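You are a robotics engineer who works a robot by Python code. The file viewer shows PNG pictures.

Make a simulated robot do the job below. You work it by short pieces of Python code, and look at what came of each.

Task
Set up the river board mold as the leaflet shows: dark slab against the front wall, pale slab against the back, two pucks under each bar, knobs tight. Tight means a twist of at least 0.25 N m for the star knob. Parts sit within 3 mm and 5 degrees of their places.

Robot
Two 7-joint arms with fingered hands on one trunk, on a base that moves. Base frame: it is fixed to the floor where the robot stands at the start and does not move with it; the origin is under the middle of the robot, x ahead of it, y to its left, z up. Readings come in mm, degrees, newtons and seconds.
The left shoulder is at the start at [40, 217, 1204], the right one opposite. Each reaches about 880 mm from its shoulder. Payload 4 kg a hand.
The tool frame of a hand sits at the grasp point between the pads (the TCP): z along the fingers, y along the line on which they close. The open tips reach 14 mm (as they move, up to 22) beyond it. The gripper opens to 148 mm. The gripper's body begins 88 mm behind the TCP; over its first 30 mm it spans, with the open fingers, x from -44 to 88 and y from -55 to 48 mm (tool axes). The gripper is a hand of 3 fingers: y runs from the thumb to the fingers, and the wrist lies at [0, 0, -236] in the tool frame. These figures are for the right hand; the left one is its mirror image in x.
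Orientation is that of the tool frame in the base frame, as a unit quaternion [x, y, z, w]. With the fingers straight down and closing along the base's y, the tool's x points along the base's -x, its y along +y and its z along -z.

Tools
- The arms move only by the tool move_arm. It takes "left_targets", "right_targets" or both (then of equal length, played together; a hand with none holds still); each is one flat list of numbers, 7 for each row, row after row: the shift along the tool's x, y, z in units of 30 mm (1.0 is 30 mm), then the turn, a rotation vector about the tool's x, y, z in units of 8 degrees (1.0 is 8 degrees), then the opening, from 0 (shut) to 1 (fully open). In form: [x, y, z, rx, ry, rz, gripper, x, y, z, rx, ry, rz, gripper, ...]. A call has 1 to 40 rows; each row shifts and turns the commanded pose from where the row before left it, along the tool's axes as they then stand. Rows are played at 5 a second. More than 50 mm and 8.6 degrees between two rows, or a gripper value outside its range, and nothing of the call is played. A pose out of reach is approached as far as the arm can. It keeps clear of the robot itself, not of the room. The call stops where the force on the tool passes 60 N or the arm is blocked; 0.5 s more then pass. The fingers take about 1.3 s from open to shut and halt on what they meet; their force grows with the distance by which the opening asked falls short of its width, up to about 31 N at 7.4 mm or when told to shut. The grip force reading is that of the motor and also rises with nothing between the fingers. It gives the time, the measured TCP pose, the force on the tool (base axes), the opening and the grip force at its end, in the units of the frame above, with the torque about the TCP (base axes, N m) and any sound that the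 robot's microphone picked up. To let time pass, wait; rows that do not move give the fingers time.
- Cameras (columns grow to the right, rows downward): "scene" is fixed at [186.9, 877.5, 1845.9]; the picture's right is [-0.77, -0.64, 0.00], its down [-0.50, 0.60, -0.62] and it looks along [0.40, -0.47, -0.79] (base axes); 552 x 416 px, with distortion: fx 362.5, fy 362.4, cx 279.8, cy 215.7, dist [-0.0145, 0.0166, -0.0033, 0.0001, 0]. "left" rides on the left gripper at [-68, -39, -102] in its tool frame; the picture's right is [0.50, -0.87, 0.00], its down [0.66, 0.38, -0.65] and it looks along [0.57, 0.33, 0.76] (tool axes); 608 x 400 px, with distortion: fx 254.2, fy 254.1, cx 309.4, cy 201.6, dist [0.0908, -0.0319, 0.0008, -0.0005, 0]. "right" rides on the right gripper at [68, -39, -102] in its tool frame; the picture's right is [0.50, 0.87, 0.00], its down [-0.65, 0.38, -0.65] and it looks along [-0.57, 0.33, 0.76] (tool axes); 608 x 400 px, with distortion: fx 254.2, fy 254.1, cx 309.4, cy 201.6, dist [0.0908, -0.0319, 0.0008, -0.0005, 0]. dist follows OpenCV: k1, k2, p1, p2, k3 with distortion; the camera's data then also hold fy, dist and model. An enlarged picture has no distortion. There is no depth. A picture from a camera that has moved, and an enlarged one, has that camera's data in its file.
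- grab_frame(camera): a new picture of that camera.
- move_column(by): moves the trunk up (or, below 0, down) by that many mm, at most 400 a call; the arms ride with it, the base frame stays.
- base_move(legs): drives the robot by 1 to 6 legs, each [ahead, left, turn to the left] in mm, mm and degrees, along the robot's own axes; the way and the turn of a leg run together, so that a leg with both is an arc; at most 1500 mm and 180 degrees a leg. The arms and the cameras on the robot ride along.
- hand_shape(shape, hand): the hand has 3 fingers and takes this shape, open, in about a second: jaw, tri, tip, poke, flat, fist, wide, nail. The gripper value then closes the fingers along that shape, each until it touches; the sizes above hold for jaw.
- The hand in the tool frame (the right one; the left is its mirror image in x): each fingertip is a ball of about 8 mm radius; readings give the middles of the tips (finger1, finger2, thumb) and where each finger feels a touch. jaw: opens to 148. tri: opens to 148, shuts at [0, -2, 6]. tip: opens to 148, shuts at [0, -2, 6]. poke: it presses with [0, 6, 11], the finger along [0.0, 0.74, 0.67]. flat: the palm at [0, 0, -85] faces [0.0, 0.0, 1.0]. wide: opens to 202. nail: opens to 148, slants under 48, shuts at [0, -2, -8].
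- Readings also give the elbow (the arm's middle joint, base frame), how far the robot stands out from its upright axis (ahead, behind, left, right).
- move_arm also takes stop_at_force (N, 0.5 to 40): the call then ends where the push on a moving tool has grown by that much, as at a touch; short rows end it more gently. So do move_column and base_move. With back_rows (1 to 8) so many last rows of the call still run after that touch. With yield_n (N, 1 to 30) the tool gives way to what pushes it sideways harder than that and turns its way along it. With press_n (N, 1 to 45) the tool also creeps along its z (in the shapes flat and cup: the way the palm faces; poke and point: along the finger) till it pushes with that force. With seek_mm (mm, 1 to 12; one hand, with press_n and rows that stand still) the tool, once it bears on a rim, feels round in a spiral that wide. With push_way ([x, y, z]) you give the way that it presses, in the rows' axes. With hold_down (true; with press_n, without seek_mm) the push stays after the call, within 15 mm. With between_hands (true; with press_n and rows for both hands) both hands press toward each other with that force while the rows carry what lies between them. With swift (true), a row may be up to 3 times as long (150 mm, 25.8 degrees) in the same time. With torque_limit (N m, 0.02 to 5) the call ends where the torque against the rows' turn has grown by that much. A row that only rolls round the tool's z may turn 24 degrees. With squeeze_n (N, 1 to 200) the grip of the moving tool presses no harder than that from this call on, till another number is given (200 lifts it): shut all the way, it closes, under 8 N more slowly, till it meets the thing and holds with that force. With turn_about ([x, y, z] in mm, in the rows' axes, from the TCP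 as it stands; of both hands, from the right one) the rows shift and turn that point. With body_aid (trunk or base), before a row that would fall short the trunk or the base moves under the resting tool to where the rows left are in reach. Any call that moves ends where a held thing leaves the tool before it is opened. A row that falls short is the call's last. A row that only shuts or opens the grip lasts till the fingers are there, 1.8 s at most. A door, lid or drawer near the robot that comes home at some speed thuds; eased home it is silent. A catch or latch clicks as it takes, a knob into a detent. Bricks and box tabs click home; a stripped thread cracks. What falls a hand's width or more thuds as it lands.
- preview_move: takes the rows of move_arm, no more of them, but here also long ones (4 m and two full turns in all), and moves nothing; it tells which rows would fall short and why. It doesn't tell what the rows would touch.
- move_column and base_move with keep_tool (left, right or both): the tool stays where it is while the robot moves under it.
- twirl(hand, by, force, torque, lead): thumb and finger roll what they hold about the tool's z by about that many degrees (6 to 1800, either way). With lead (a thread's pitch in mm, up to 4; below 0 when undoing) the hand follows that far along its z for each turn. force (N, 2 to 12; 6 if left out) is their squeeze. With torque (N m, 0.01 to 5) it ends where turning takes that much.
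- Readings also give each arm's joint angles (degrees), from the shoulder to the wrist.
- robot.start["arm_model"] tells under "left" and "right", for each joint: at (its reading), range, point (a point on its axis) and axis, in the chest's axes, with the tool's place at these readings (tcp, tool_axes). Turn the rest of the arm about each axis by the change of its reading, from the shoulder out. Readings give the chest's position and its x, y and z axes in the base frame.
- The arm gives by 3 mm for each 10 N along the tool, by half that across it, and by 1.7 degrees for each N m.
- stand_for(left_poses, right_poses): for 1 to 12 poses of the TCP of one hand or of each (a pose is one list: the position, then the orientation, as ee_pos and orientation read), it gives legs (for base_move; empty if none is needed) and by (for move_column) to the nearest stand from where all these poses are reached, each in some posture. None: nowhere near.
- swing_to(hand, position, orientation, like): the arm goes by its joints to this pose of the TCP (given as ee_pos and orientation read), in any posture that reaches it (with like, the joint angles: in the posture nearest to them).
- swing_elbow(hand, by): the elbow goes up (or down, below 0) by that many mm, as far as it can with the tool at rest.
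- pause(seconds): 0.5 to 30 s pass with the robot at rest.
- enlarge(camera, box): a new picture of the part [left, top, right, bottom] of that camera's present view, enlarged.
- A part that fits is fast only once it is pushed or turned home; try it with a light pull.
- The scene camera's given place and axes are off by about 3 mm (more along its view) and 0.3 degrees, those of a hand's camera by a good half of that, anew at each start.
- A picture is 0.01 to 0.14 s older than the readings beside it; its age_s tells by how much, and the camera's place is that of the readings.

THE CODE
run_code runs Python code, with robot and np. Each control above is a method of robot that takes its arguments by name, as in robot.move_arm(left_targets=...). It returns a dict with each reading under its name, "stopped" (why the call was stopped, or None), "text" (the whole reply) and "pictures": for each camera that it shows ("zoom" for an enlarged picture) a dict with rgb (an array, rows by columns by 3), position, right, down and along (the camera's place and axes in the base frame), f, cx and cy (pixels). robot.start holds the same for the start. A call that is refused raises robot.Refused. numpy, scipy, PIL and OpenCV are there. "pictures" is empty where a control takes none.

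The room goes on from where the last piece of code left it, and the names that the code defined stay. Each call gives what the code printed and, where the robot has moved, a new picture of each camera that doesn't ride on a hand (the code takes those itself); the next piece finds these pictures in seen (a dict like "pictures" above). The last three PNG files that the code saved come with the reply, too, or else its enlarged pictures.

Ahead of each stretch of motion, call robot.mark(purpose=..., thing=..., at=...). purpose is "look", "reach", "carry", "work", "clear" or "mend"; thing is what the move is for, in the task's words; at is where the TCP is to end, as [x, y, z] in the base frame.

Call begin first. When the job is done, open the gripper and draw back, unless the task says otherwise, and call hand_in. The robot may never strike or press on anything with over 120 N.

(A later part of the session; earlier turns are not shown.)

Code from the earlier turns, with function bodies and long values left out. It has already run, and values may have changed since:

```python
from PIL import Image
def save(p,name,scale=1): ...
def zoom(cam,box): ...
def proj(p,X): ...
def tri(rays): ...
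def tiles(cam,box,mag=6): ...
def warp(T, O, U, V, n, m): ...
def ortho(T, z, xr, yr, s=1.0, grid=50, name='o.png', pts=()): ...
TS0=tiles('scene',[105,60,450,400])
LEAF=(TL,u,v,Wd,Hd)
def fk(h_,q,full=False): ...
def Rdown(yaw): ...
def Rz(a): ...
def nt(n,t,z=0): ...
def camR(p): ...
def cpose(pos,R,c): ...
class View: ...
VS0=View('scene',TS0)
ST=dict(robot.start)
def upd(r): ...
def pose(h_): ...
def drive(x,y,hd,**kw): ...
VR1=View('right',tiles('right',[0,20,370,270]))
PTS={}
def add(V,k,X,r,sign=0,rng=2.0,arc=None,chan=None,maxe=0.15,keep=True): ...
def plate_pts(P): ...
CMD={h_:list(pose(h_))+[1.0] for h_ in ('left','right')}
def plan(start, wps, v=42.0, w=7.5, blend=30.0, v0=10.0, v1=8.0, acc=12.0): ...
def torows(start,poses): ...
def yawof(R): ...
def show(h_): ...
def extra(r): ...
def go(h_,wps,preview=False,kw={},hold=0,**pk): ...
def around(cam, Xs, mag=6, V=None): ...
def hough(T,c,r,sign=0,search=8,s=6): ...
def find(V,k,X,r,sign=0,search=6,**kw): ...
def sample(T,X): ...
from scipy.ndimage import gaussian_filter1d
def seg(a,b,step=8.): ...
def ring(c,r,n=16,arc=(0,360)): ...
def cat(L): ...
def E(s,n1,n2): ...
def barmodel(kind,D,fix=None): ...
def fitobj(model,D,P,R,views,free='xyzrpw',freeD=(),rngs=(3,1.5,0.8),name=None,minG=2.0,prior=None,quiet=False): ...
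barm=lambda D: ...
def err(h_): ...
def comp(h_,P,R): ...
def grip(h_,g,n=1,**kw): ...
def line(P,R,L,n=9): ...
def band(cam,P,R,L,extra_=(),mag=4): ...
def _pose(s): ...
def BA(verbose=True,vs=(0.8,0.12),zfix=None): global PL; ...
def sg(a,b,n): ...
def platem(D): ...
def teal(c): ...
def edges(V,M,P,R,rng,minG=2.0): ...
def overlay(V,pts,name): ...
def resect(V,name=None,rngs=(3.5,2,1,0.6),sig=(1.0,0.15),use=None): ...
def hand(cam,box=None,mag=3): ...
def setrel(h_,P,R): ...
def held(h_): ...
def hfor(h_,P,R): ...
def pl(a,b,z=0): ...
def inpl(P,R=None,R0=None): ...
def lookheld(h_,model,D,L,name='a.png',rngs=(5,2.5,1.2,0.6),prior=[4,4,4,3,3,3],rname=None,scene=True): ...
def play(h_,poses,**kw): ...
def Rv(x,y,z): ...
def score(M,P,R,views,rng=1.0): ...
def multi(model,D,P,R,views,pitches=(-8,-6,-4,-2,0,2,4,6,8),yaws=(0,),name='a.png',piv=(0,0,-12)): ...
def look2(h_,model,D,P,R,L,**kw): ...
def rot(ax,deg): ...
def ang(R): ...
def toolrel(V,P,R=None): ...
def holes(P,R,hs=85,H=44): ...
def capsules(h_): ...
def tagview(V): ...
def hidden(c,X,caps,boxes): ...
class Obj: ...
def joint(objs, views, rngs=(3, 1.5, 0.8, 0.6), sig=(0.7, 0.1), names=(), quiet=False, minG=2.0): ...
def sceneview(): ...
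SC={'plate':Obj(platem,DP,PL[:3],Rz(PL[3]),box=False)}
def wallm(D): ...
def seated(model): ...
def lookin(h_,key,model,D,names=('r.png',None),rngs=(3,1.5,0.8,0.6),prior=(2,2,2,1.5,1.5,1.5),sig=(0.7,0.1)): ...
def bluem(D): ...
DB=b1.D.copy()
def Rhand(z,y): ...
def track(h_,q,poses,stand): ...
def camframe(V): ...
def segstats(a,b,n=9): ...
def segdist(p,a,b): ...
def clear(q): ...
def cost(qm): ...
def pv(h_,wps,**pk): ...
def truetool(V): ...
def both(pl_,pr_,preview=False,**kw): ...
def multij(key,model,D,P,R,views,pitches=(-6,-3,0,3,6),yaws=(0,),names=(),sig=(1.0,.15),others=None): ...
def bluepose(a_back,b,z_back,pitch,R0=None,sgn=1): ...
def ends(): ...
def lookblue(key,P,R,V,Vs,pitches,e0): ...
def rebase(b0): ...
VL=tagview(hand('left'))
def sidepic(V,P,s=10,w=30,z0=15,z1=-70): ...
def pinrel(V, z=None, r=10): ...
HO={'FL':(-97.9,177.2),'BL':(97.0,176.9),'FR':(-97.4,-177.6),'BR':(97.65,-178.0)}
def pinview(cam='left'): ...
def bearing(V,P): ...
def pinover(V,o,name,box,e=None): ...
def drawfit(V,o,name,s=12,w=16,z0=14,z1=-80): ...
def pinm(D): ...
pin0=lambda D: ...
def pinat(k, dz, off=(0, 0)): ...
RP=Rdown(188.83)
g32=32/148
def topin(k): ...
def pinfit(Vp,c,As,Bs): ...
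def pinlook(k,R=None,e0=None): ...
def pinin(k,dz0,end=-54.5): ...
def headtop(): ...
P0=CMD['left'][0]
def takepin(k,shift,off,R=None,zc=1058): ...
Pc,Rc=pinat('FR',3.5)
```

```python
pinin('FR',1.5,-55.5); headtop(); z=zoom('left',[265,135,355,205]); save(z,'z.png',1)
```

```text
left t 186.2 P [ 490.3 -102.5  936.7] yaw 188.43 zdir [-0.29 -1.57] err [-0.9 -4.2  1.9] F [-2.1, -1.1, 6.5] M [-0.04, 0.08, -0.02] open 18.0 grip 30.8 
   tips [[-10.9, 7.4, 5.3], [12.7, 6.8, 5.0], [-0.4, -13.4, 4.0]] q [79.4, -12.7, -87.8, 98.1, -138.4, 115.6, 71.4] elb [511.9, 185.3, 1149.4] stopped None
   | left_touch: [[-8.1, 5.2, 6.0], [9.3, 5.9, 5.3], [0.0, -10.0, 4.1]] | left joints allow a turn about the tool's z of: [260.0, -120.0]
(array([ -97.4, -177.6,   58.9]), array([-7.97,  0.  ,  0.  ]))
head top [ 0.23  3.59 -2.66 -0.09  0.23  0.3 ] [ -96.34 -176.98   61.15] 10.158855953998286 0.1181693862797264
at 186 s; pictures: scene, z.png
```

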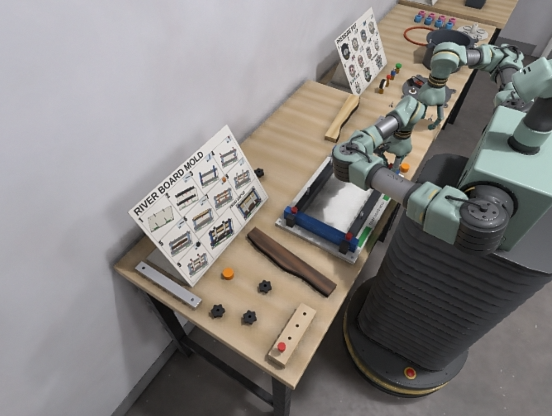

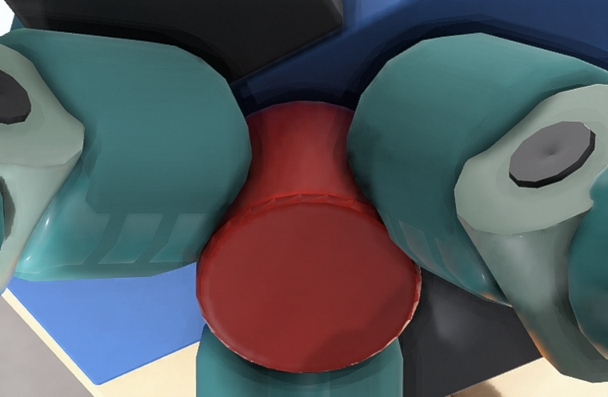

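```python
def topin(k):
    robot.mark(purpose='clear',thing='red pin',at=list(np.round(CMD['left'][0]+[0,0,45])))
    play('left',[[CMD['left'][0]+[0,0,2],CMD['left'][1],0.02]]) if False else None
    P0=CMD['left'][0].copy()
    play('left',[[P0+[0,0,1.0],CMD['left'][1],g32],[P0+[0,0,2.0],CMD['left'][1],g32]])
    t=np.array(PTS[k])+[-3.0,4.0,1.5]; t[2]=938.3
    robot.mark(purpose='reach',thing='red pin',at=list(np.round(PTS[k])))
    go('left',[(P0+[0,0,72],None,g32),(t+[0,0,62],RP,g32),(t,RP,g32)],v=46,v0=8,v1=5,acc=11,blend=35)
    V=hand('left',[230,90,390,230],6); pinrel(V); save(V.full,'l.png',1.5); return V
V=topin('p4')
q=proj(robot.grab_frame(camera='scene')['pictures']['scene'],pl(*HO['FR'],50))[0]; z=zoom('scene',[q[0]-30,q[1]-22,q[0]+30,q[1]+22]); save(z,'s.png',1.2)
VS=sceneview(); c=find(VS,'pin',pl(*HO['FR'],59.4),10,0,3,keep=False); print(inpl(c,np.eye(3)))
```

```text
left t 187.3 P [ 489.3 -103.1  936.8] yaw 188.43 zdir [-0.29 -1.57] err [-1.9 -4.8 -0. ] F [0.0, -0.6, 2.3] M [0.03, -0.04, 0.02] open 34.7 grip 0.0 
   tips [[-20.4, 11.7, 4.7], [20.3, 11.9, 5.4], [0.5, -23.4, 5.2]] q [79.6, -12.8, -87.7, 98.0, -138.3, 115.7, 71.4] elb [511.5, 184.0, 1152.6] stopped None
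   | left_touch: [[-21.7, 6.7, 14.4], -, [-4.3, -25.1, 14.4]] | left joints allow a turn about the tool's z of: [260.0, -120.0]
left t 193.3 P [382.1 638.8 935.7] yaw 188.44 zdir [ 0.09 -0.07] err [ 4.8 -4.9 -2.6] F [-0.4, 0.6, -0.2] M [0.04, -0.03, 0.04] open 32.3 grip 0.0 
   tips [[-20.6, 12.7, 6.1], [20.3, 11.9, 5.4], [0.1, -24.0, 5.8]] q [78.6, 94.5, -85.2, 101.8, -121.2, 100.1, -23.7] elb [104.7, 603.3, 1206.3] stopped None
   | left joints allow a turn about the tool's z of: [150.0, -190.0]
head [380.55 641.6  934.39] 9.73 0.06 rel [-2.59  0.9  -0.01] by radius [-0.96  1.9   2.54]
scene pin [ 490.32 -103.12  937.02] r 10.0 e 0.162 REJ
(array([ -95.57, -176.9 ,   59.4 ]), array([-7.97,  0.  ,  0.  ]))
at 193 s; pictures: scene, l.png, s.png
```

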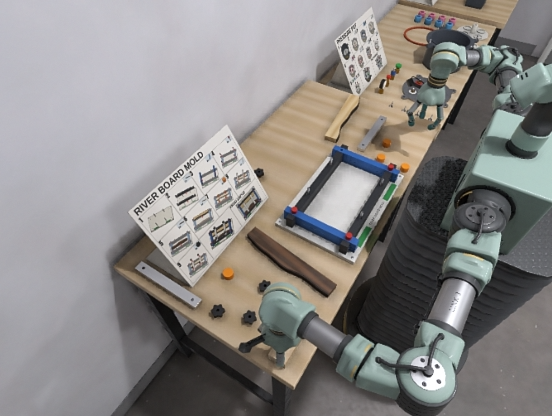

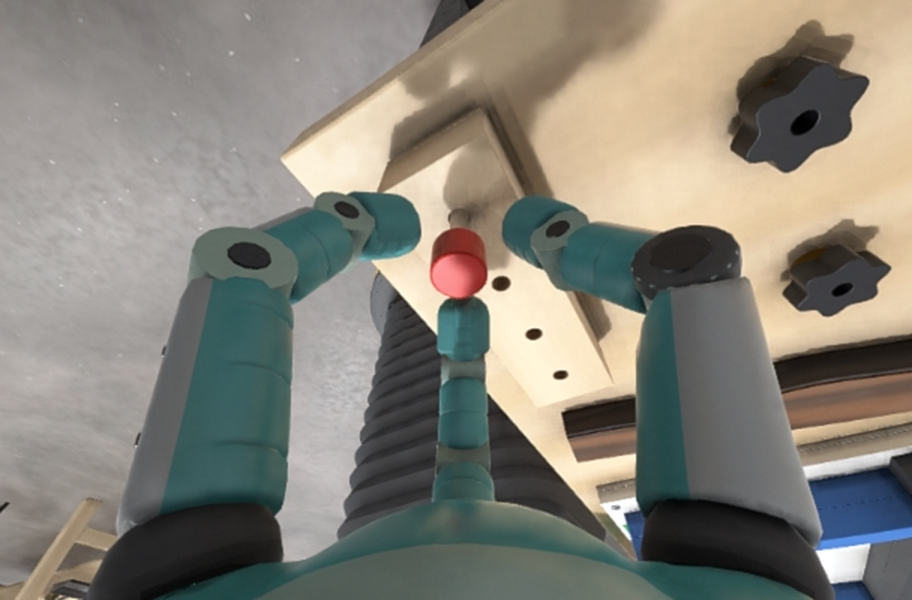

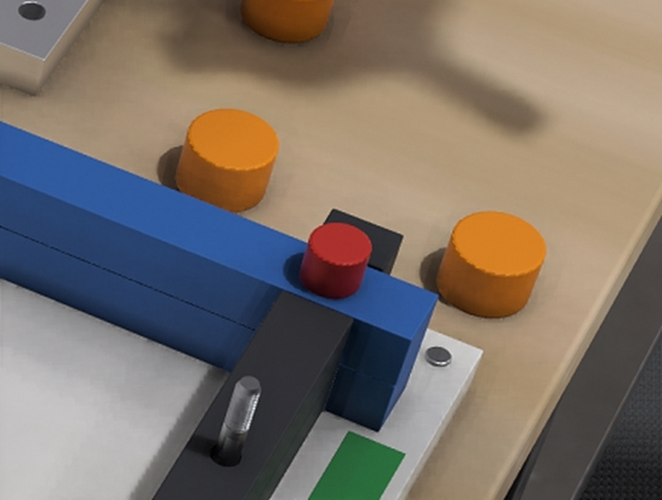

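```python
takepin('BR',[-1.8,0.7,-0.3],[1,5,2])
o,h,V=pinlook('BR',e0=[0.5,2.5,-2.5,-.1,0.1,0])
```

```text
left t 194.2 P [380.6 640.6 935.5] yaw 188.44 zdir [ 0.09 -0.07] err [ 5.1 -3.8 -2.5] F [0.4, -0.1, 0.4] M [0.0, 0.01, -0.02] open 15.7 grip 30.3 
   tips [[-14.1, 8.0, 5.9], [13.6, 7.9, 6.1], [0.2, -13.6, 5.6]] q [78.6, 94.7, -85.2, 101.7, -121.1, 100.1, -24.0] elb [102.1, 600.6, 1206.7] stopped None
   | left_touch: [[-8.9, 5.3, 6.6], [9.2, 5.8, 5.3], [0.8, -8.8, 5.4]] | left joints allow a turn about the tool's z of: [150.0, -190.0]
left t 201.1 P [682.9 -79.  999.1] yaw 188.44 zdir [ 0.09 -0.07] err [ 0.1 -6.6 -2.9] F [0.6, 0.1, -0.7] M [0.0, 0.0, 0.0] open 16.3 grip 31.0 
   tips [[-11.8, 7.2, 5.4], [14.1, 9.0, 4.6], [0.1, -12.1, 3.9]] q [89.8, -18.9, -80.6, 49.4, -137.0, 119.3, 27.2] elb [512.6, 145.3, 1206.7] stopped None
   | left_touch: [[-7.2, 4.2, 5.3], [10.4, 6.3, 4.9], [1.0, -7.3, 3.7]] | left joints allow a turn about the tool's z of: [200.0, -150.0]
69.7 11.5 [  98.15 -181.28   53.29] [-7.97 -1.38 -0.79]
68.8 11.6 [  98.17 -181.28   53.25] [-7.96 -1.4  -0.77]
68.7 11.6 [  98.17 -181.29   53.23] [-7.96 -1.41 -0.77]
67.1 9.1 [  99.31 -179.46   53.43] [-7.95 -2.04  0.64]
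66.0 9.1 [  99.32 -179.44   53.55] [-7.98 -2.04  0.59]
left h [682.08 -77.46 921.02] r 4.62 e 0.069 
err [-0.06  2.12 -2.35 -0.41  0.19  0.14] true-cmd [-0.2 -7.6 -0.3] rel [-0.6   1.48 -0.21] [ 0.06  0.01 70.77] 
 tip (array([  98.15, -181.28,   53.29]), array([-7.97, -1.38, -0.79])) hole [  97.9  -178.08   43.4 ]
rel [6.85 2.84 0.13]
at 201 s; pictures: scene, p.png
```

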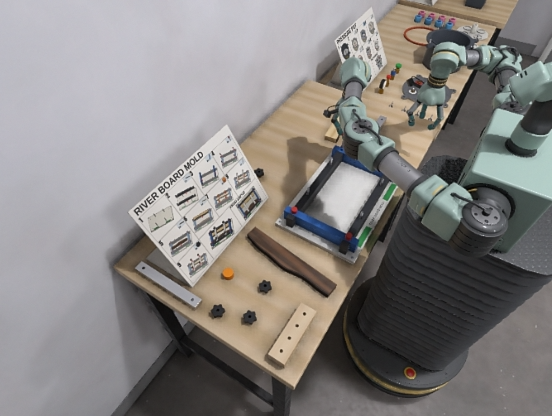

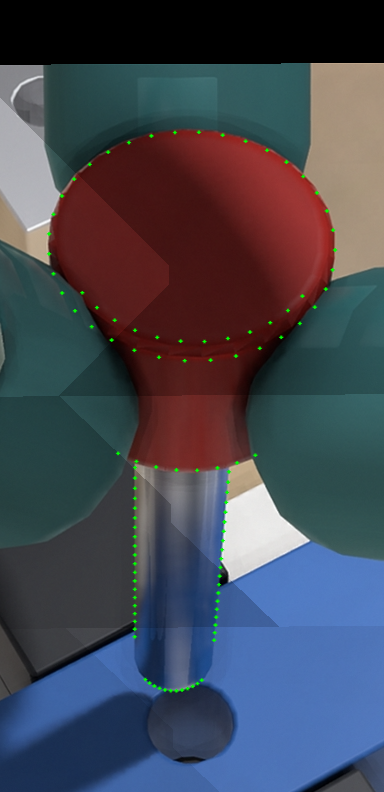

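```python
VBR=V
Pc,Rc=pinat('BR',3.5)
go('left',[(Pc,Rc,0)],v=6,v0=4,v1=3,acc=3)
o,h,V=pinlook('BR',R=1); save(V.full,'l.png',1.5)
```

```text
left t 201.9 P [684.9 -76.2 995.5] yaw 188.36 zdir [-1.17  0.4 ] err [ 1.3 -6.  -0.2] F [-0.3, 0.8, -0.5] M [-0.01, 0.0, 0.0] open 16.3 grip 31.0 
   tips [[-11.8, 7.2, 5.4], [14.1, 9.0, 4.6], [0.1, -12.1, 3.9]] q [89.8, -19.7, -81.3, 46.4, -136.4, 119.7, 25.0] elb [507.0, 142.7, 1208.5] stopped None
   | left_touch: [[-7.9, 4.7, 6.1], [10.1, 5.5, 4.6], [1.2, -8.4, 3.6]] | left joints allow a turn about the tool's z of: [200.0, -160.0]
70.7 11.8 [  98.2  -178.51   48.11] [-7.97 -0.14 -0.14]
70.7 11.8 [  98.2  -178.53   48.06] [-7.97 -0.15 -0.15]
61.4 2.9 [  97.48 -179.66   47.93] [-7.97  0.25 -1.02]
left h [682.03 -77.7  921.02] r 4.84 e 0.103 
err [-0.22  2.43 -0.39 -0.31  0.09  0.04] true-cmd [ 0.3 -7.8  0.8] rel [-0.58  1.51 -0.15] [ 0.08 -0.02 70.83] 
 tip (array([  98.2 , -178.51,   48.11]), array([-7.97, -0.14, -0.14])) hole [  97.82 -178.31   43.4 ]
rel [ 7.15  2.46 -1.09]
at 202 s; pictures: scene, p.png, l.png
```

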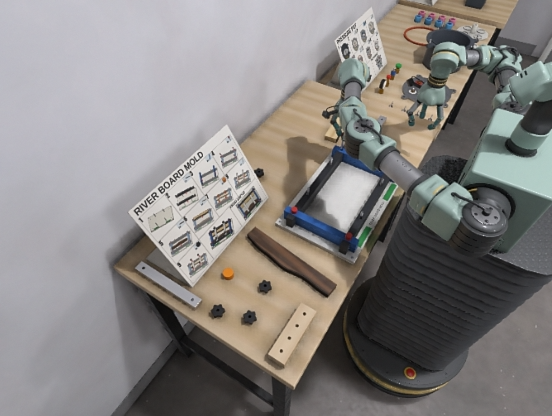

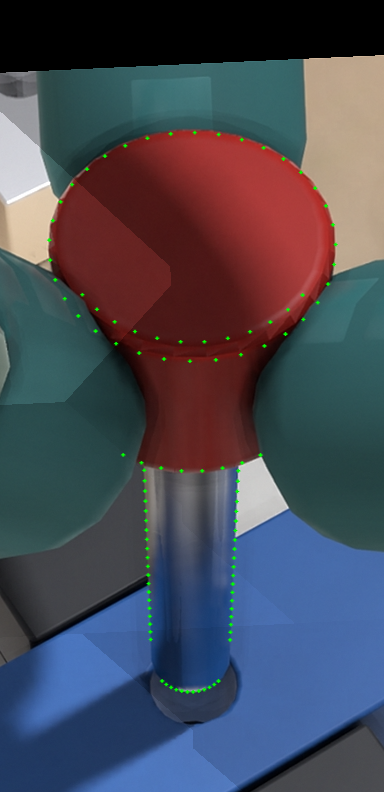

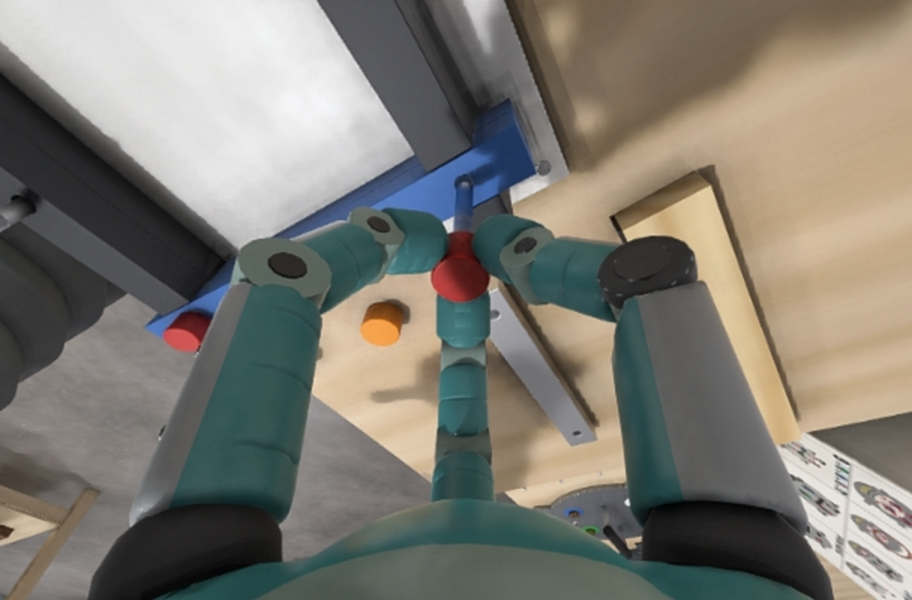

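```python
VBR2=V
pinin('BR',2,-55.5); headtop()
TL,u,v,Wd,Hd=LEAF; print(LEAF)
TS=tiles('scene',[125,120,272,290],6)
VLF=View('scene',TS)
def leaf(T,x0,x1,y0,y1,s):
    return warp(T,TL+u*x0*Wd+v*y0*Hd,u/s,v/s,int((x1-x0)*Wd*s),int((y1-y0)*Hd*s))
Image.fromarray(leaf(TS,0,1,0,1,3.2)).save('leaf.png')
```

```text
left t 203.3 P [683.1 -76.2 989.2] yaw 188.45 zdir [-1.54  1.02] err [-0.  -6.2  0. ] F [0.2, -1.3, 1.0] M [-0.03, 0.0, 0.0] open 16.4 grip 31.3 
   tips [[-11.8, 7.2, 5.4], [14.1, 9.0, 4.6], [0.1, -12.1, 3.9]] q [89.4, -20.0, -82.0, 46.0, -136.1, 119.5, 24.9] elb [512.1, 141.1, 1203.8] stopped stopped in row 5 (left hand): the force on the tool changed by as much as was asked; the commanded pose now lies on the row's line, as far along as the tool got
   | left_touch: [[-8.2, 5.0, 4.7], [10.3, 6.1, 4.8], [0.9, -7.9, 3.9]] | left joints allow a turn about the tool's z of: [200.0, -150.0] | stopped in row 5 (left hand): the force on the tool changed by as much as was asked; the commanded pose now lies on the row's line, as far along as the tool got
(array([  97.65, -178.  ,  112.59]), array([-7.97,  0.  ,  0.  ]))
head top [ 0.62  1.74 -1.14 -0.43  0.04  0.12] [  96.54 -178.68  112.01] 9.948324060385426 0.07627548891957314
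(array([ 864.42487186,  679.38259359, 1114.42715495]), array([ 0.13266979, -0.99116029, -0.        ]), array([-0.51894225, -0.06946198, -0.85198238]), np.float64(415.3194282571049), np.float64(298.6295972334249))
at 203 s; pictures: scene, leaf.png
```

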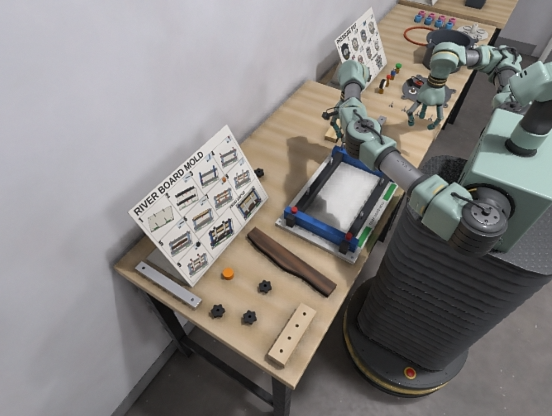

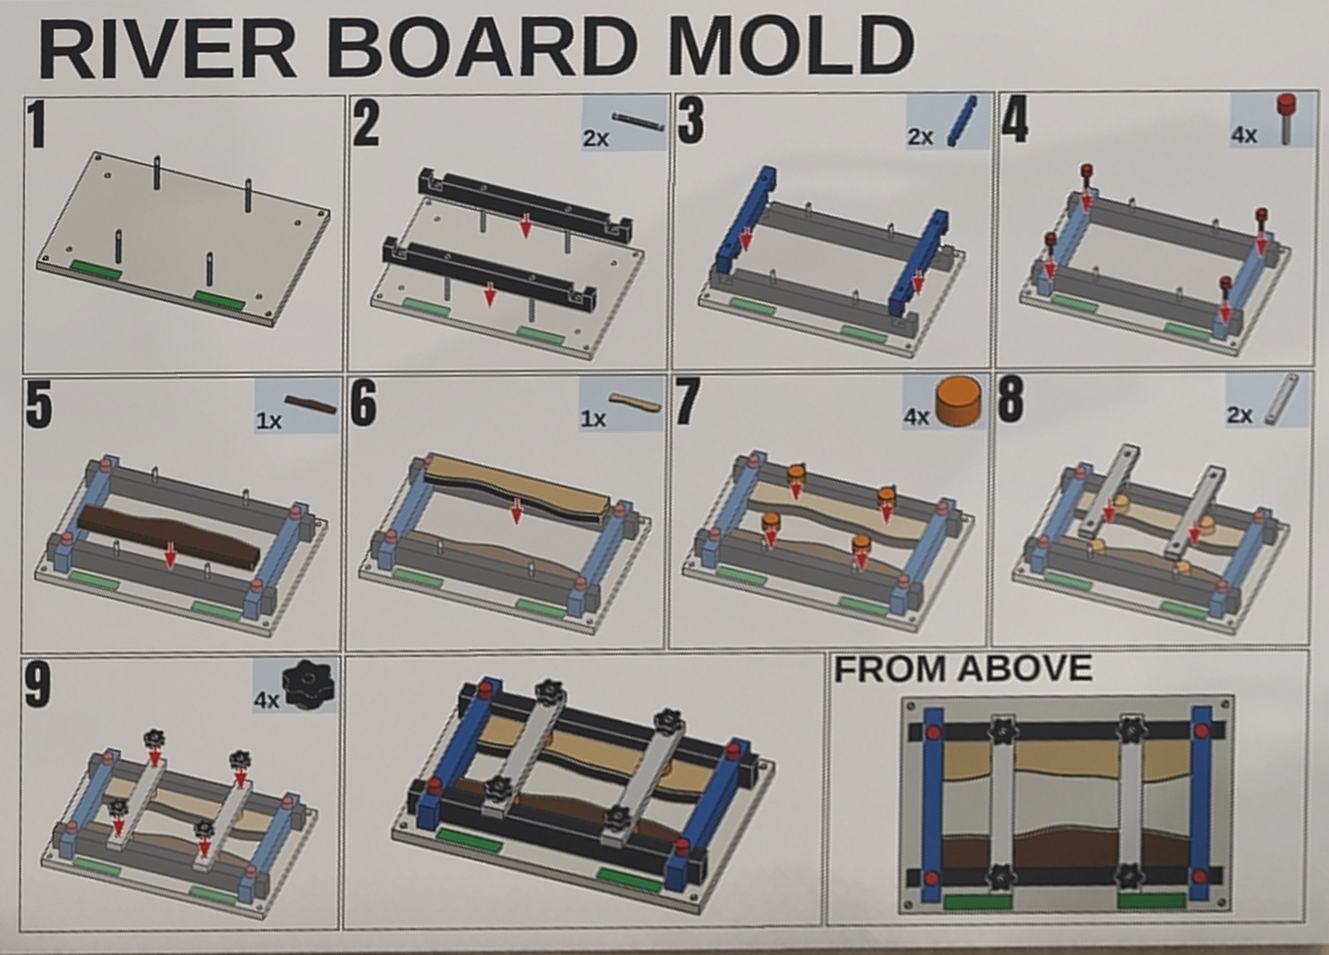

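```python
o,h,V=pinlook('BR'); z=zoom('left',[289,105,329,137]); save(z,'z.png',1.3)
```

```text
68.5 11.0 [  96.77 -176.97   41.82] [-7.98  0.38  0.78]
67.5 11.0 [  96.77 -176.96   41.84] [-7.96  0.4   0.77]
67.5 10.7 [  96.66 -177.14   41.85] [-7.97  0.46  0.62]
66.0 8.6 [  96.52 -177.4    41.86] [-7.97  0.53  0.39]
64.7 6.1 [  97.79 -175.26   41.79] [-8.   -0.3   2.48]
left h [680.71 -76.66 921.02] r 4.11 e 0.137 
err [ 0.58  1.74 -1.3  -0.43  0.06  0.13] true-cmd [-0.2 -7.7  1.1] rel [-0.39  1.61 -0.08] [-0.37  0.04 70.9 ] 
 tip (array([  96.77, -176.97,   41.82]), array([-7.98,  0.38,  0.78])) hole [  96.65 -177.1    43.4 ]
rel [ 7.12  3.02 -1.3 ]
at 203 s; pictures: p.png, z.png
```

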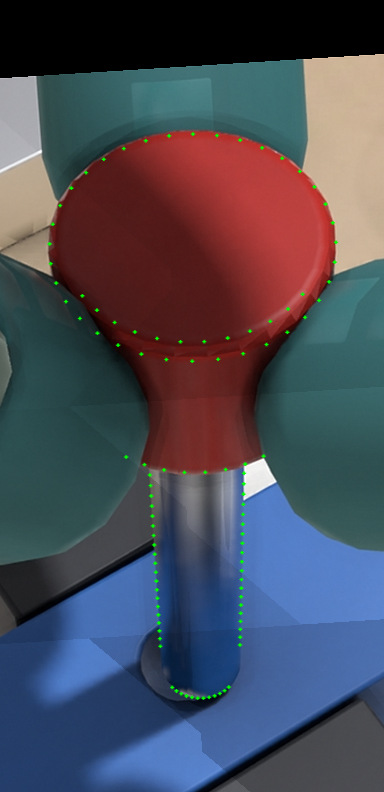

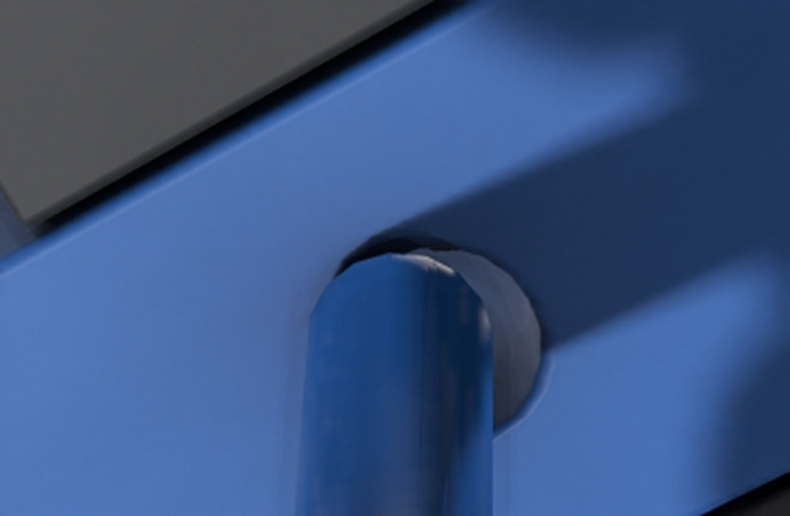

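```python
HO['BR']=(97.95,-178.15)
Pc,Rc=pinat('BR',-1.0); Pe,_=pinat('BR',-55.5)
poses=[[Pc,Rc,0]]*2+plan([Pc,Rc,0],[(Pe,Rc,0)],v=5,v0=1.5,v1=3,acc=1.2)
r=play('left',poses,stop_at_force=9); print(inpl(*held('left'))); headtop(); z=zoom('left',[265,105,355,205]); save(z,'z.png',1)
```

```text
left t 206.9 P [683.  -77.2 935.9] yaw 188.35 zdir [-0.91  0.18] err [-1.  -7.2  0.7] F [-0.3, -0.6, -0.6] M [-0.01, 0.02, -0.01] open 16.9 grip 30.7 
   tips [[-11.8, 7.2, 5.4], [14.1, 9.0, 4.6], [0.1, -12.1, 3.9]] q [83.3, -19.1, -83.0, 47.7, -137.7, 113.6, 28.5] elb [507.7, 146.1, 1170.0] stopped None
   | left_touch: [[-7.5, 5.3, 5.4], [10.0, 6.2, 4.2], [1.0, -8.0, 4.0]] | left joints allow a turn about the tool's z of: [200.0, -150.0]
(array([  97.95, -178.15,   58.9 ]), array([-7.97,  0.  ,  0.  ]))
head top [ 0.22  4.23 -2.03 -0.13 -0.02  0.19] [  97.02 -178.13   60.91] 10.063224385264945 0.06688639667299068
at 207 s; pictures: scene, z.png
```

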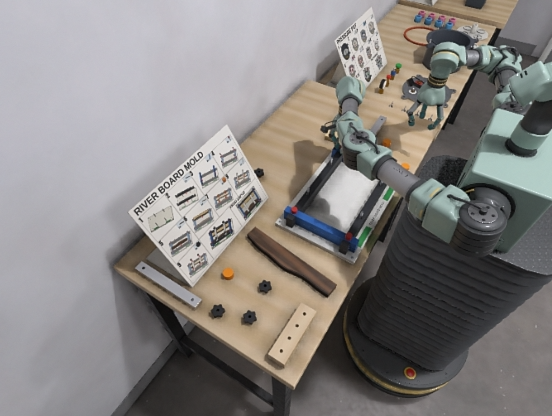

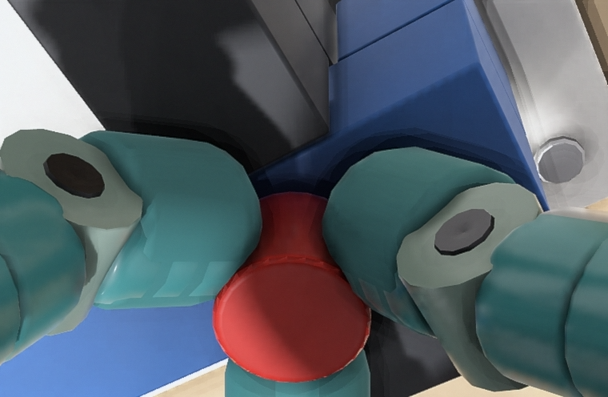

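```python
TD=tiles('scene',[235,215,350,305],6); VD=View('scene',TD)
i1=ortho(VD.T,880,(360,730),(350,470),s=3,name=None); i2=ortho(VL.T,880,(360,730),(350,470),s=3,name=None); i3=ortho(VR1.T,880,(360,730),(350,470),s=3,name=None)
Image.fromarray(np.hstack([i1,i2,i3])).save('d.png')
VS0_=View('scene',TS0) if not isinstance(TS0,View) else TS0
i1=ortho(VS0.T,880,(720,900),(-480,-110),s=3,name=None); i2=ortho(VBR2.T,880,(720,900),(-480,-110),s=3,name=None)
Image.fromarray(np.vstack([i1,i2])).save('p.png')
```

```text
at 207 s; pictures: d.png, p.png
```

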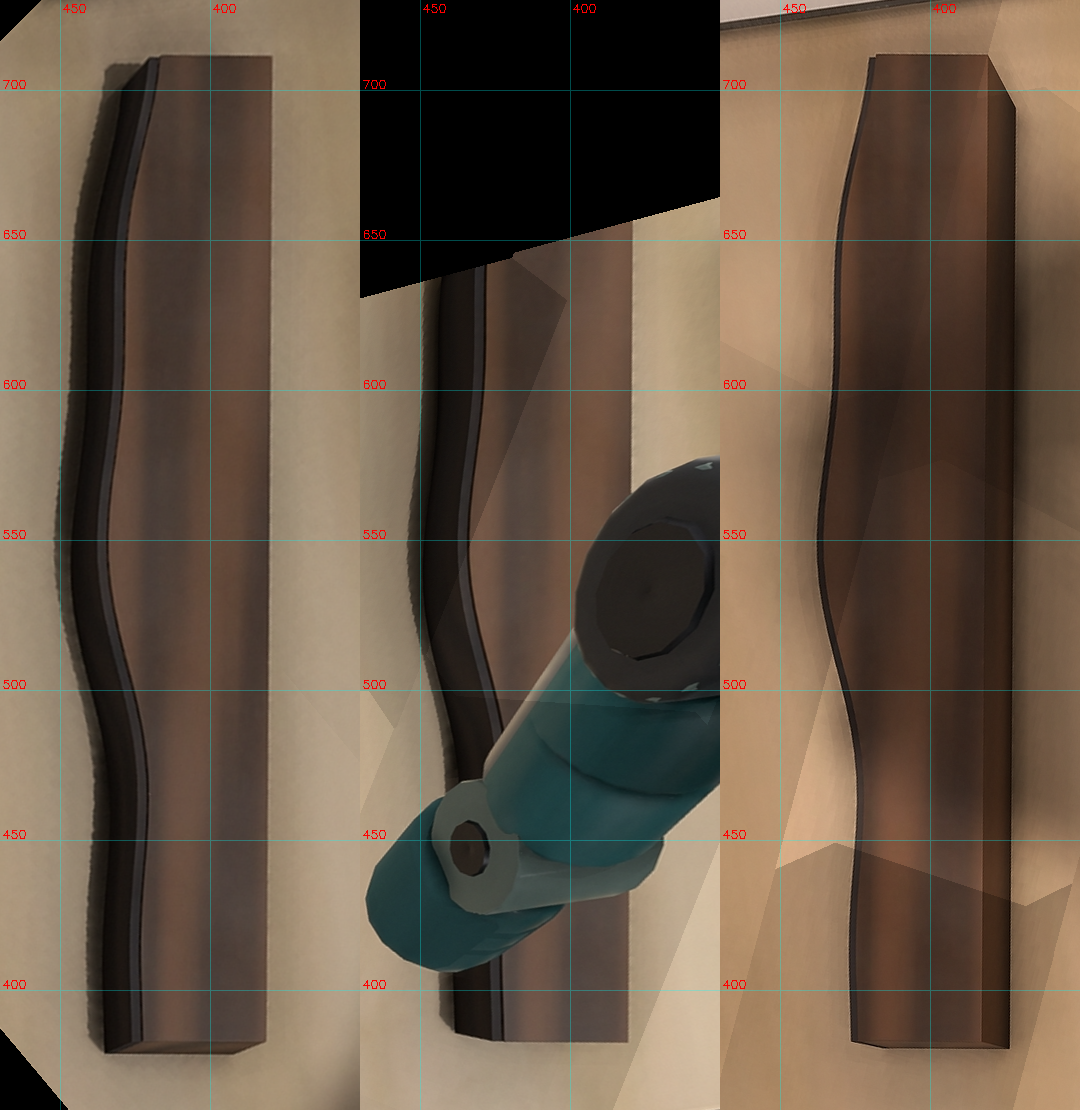

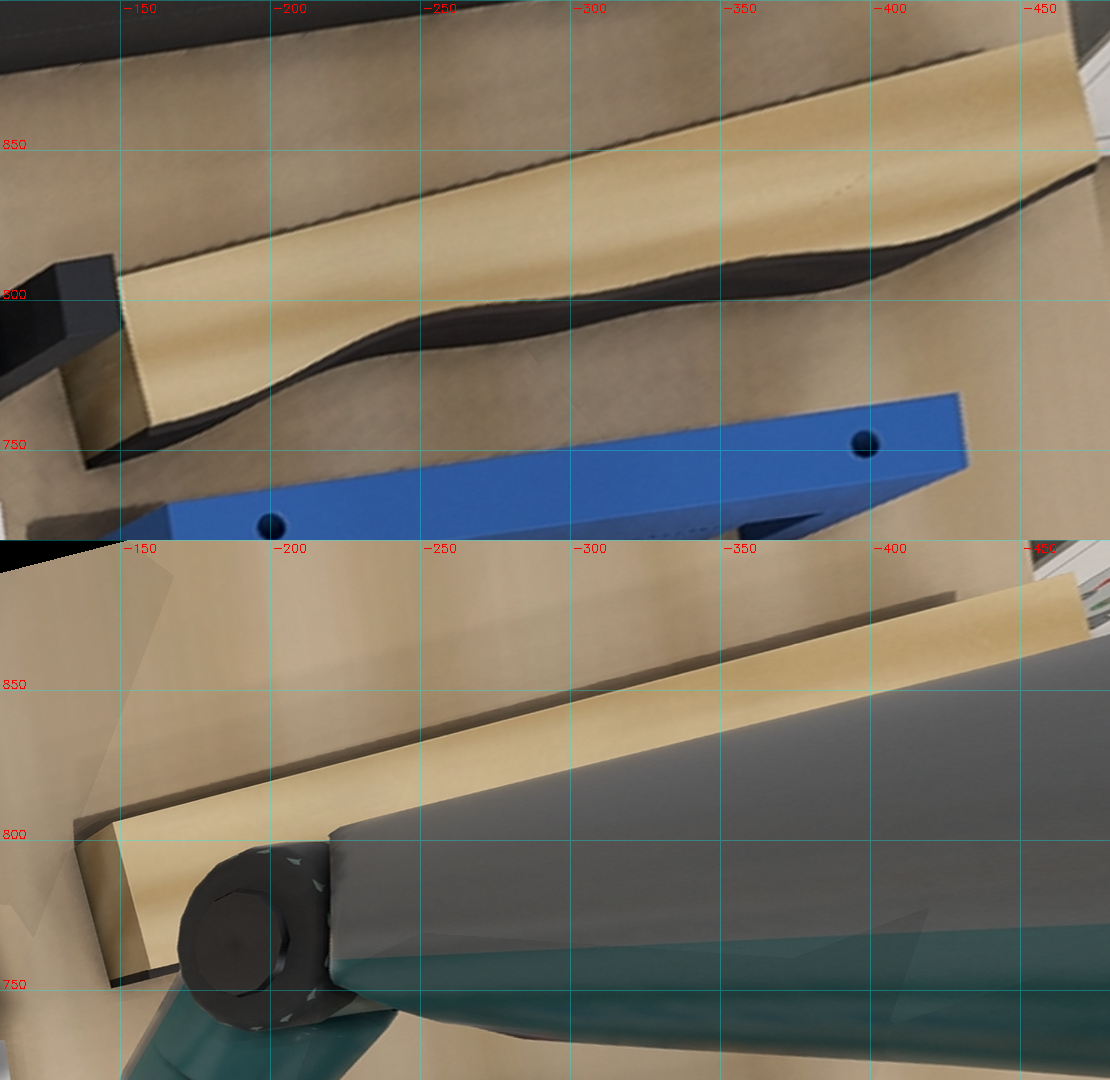

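```python
from scipy.interpolate import CubicSpline
# slab frame: origin mid of straight top edge, x along length, y toward the wavy side, z up
KN=np.linspace(-164,164,17)
def slabm(D):
    L,T=D[:2]; cs=CubicSpline(KN,D[2:]); up=[0,0,1]; o=[]; h=L/2
    o.append(E(sg([-h,0,0],[h,0,0],40),up,up)); o.append(E(sg([-h,0,-T],[h,0,-T],30),[0,-1,0],[0,-1,0]))
    for s in(-1,1):
        w=float(cs(s*164)); o.append(E(sg([s*h,1,0],[s*h,w-2,0],10),up,up)); o.append(E(sg([s*h,1,-T],[s*h,w-2,-T],8),[s,0,0],[s,0,0]))
        o.append(E(sg([s*h,0,-1],[s*h,0,-T+1],5),[s,0,0],[0,-1,0]))
    x=np.linspace(-161,161,70); t=np.stack([np.ones_like(x),cs(x,1),0*x],1); t/=np.linalg.norm(t,axis=1)[:,None]
    o.append(E((np.stack([x,cs(x),0*x],1),t,np.full(len(x),1.2)),up,up))
    return cat(o)
def profile(T,P,R,chan=-1,lo=28,hi=66):
    xs=np.linspace(-160,160,65); ys=np.arange(lo,hi,0.1)
    S=P+xs[:,None,None]*R[:,0]+ys[None,:,None]*R[:,1]; col=np.nan_to_num(sample(T,S)); g=gaussian_filter1d(col[...,0],3,axis=1,order=1)
    j=g.argmin(1); return xs,ys[j]
Pd=np.array([547.3,381.0,881.0]); Rd=Rz(-0.35)
xs,ws=profile(VD.T,Pd,Rd); print(ws.round(1))
Dd=np.concatenate([[328.5,22],np.interp(KN,xs,ws)])
od=Obj(slabm,Dd,Pd,Rd,'xyzw',freeD=list(range(19)),box=False)
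VL.fixed=True; VR1.fixed=True; VD.occ=[]
joint(dict(d=od),[VD,VR1,VL],rngs=(2,1.2,.7)); print(od.P,yawof(od.R))
```

```text
[41.  41.2 41.3 41.5 41.6 41.7 41.7 41.6 41.4 41.1 40.8 40.4 40.  39.7 39.5 39.4 39.4 39.7 40.2 40.9 41.7 42.8 44.  45.2 46.5 47.8 49.  50.2 51.3 52.1 52.8 53.2 53.4
 53.3 53.1 52.8 52.3 51.6 51.  50.4 49.8 49.2 48.8 48.6 48.3 48.3 48.2 48.2 48.2 48.2 48.2 48.  47.9 47.3 46.8 46.2 45.2 44.2 43.1 42.1 40.9 39.7 38.8 37.9 37.4]
d [ 27.39 294.95   3.99] [-8.32  0.    0.  ] [327.95  21.74  40.97  41.67  41.72  40.34  39.54  41.51  46.29  51.27  53.52  52.36  49.89  48.46  48.38  47.71  44.8   40.22  37.18] sd [0.05 0.04 0.04 0.02 0.1  0.18 0.28 0.14 0.14 0.14 0.14 0.13 0.11 0.12 0.11 0.11 0.11 0.12 0.12 0.14 0.14 0.15 0.36]
  view err [] [('s', 'd', 142, 142), ('r', 'd', 177, 176), ('l', 'd', 60, 60)]
[546.66121951 381.2250245  881.60288285] 89.64681243326359
at 207 s; pictures: none, as the robot has not moved
```

```python
Pp=np.array([848.2,-307.5,881.6]); Rp=Rz(104.3)
xs,ws=profile(VS0.T,Pp,Rp); print(ws.round(1))
Dp=np.concatenate([[328,22],np.interp(KN,xs,ws)])
op=Obj(slabm,Dp,Pp,Rp,'xyw',freeD=list(range(2,19)),box=False)
VBR.fixed=VBR2.fixed=True
joint(dict(p=op),[VS0,VBR,VBR2],rngs=(3,2,1.2,.7)); print(op.P,yawof(op.R))
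Image.fromarray(leaf(TS,0.5,1,0.38,0.69,6)).save('a.png')
Image.fromarray(leaf(TS,0.27,0.97,0.68,0.98,4.6)).save('b.png')
```

```text
[43.6 44.9 45.8 46.8 48.2 49.3 50.7 51.7 52.6 53.4 54.2 54.4 54.7 54.6 54.5 53.8 53.2 52.4 51.5 50.6 49.5 48.8 48.  47.1 46.5 46.3 46.1 45.7 45.7 45.6 45.7 45.6 45.7
 45.3 44.9 44.7 44.2 43.3 42.8 41.5 41.1 39.9 39.4 38.8 38.3 38.1 38.1 38.  38.6 39.2 40.1 41.1 42.3 43.4 44.6 46.  47.3 48.4 49.4 50.  50.6 51.1 51.2 51.5 51.6]
p [ 230.03 -426.48    3.98] [96.73  0.    0.  ] [44.61 48.74 53.31 55.42 53.64 49.92 46.71 45.75 45.33 43.49 40.03 37.59 38.38 42.54 47.38 49.99 50.5 ] sd [0.07 0.04 0.02 0.47 0.2  0.18 0.18 0.19 0.2  0.2  0.18 0.18 0.19 0.19 0.18 0.18 0.19 0.17 0.17 0.34]
  view err [] [('s', 'p', 136, 106), ('l', 'p', 65, 54), ('l', 'p', 32, 12)]
[ 847.37502966 -305.14153259  881.6       ] 194.70046660179727
at 207 s; pictures: a.png, b.png
```

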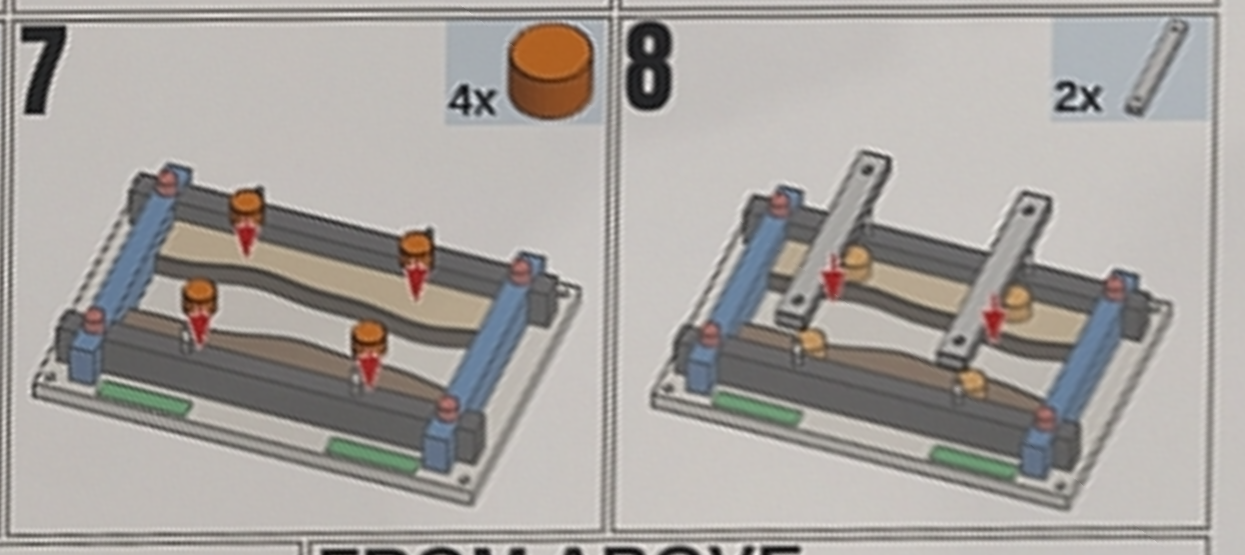

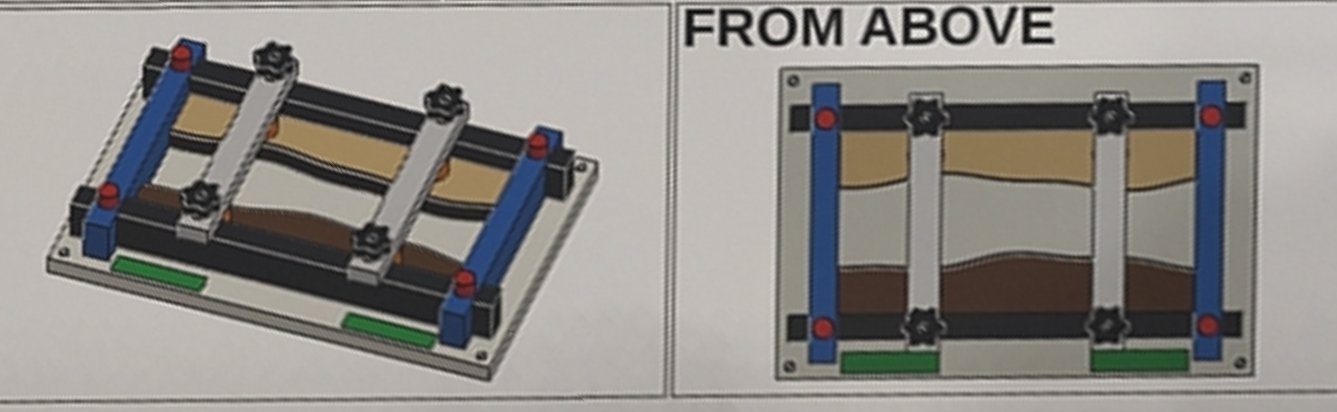

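```python
def leafzoom(x0,x1,y0,y1,s,cam='scene'):
    p=robot.grab_frame(camera=cam)['pictures'][cam]
    X=[TL+u*x*Wd+v*y*Hd for x in np.linspace(x0,x1,4) for y in np.linspace(y0,y1,4)]
    ims=[]
    for k in range(3):
        V=around(cam,X,mag=6); ims.append(leaf([zoom(cam,b) for b in [(lambda q:[q[0]-46+k*0.33,q[1]-34.6+k*0.41,q[0]+46+k*0.33,q[1]+34.7+k*0.41])(proj(p,np.mean(X,0))[0])]],x0,x1,y0,y1,s).astype(float))
    return np.mean(ims,0).astype(np.uint8)
P8=leafzoom(0.75,0.99,0.45,0.68,13); P7=leafzoom(0.505,0.745,0.45,0.68,13)
Image.fromarray(P8).save('a.png'); Image.fromarray(P7).save('b.png'); print(P8.shape, DB, SC['back'].D, SC['plate'].D)
```

```text
(892, 1295, 3) [259.6   24.9   43.3  195.     4.48  84.4  110.7 ] [419.69506967  24.87020466  43.4        170.05288069   0.         164.29953445 190.86244546] [144.89118811 219.8440716  119.956185   139.92918621  70.08024106 160.04265364   4.55991133]
at 207 s; pictures: a.png, b.png
```

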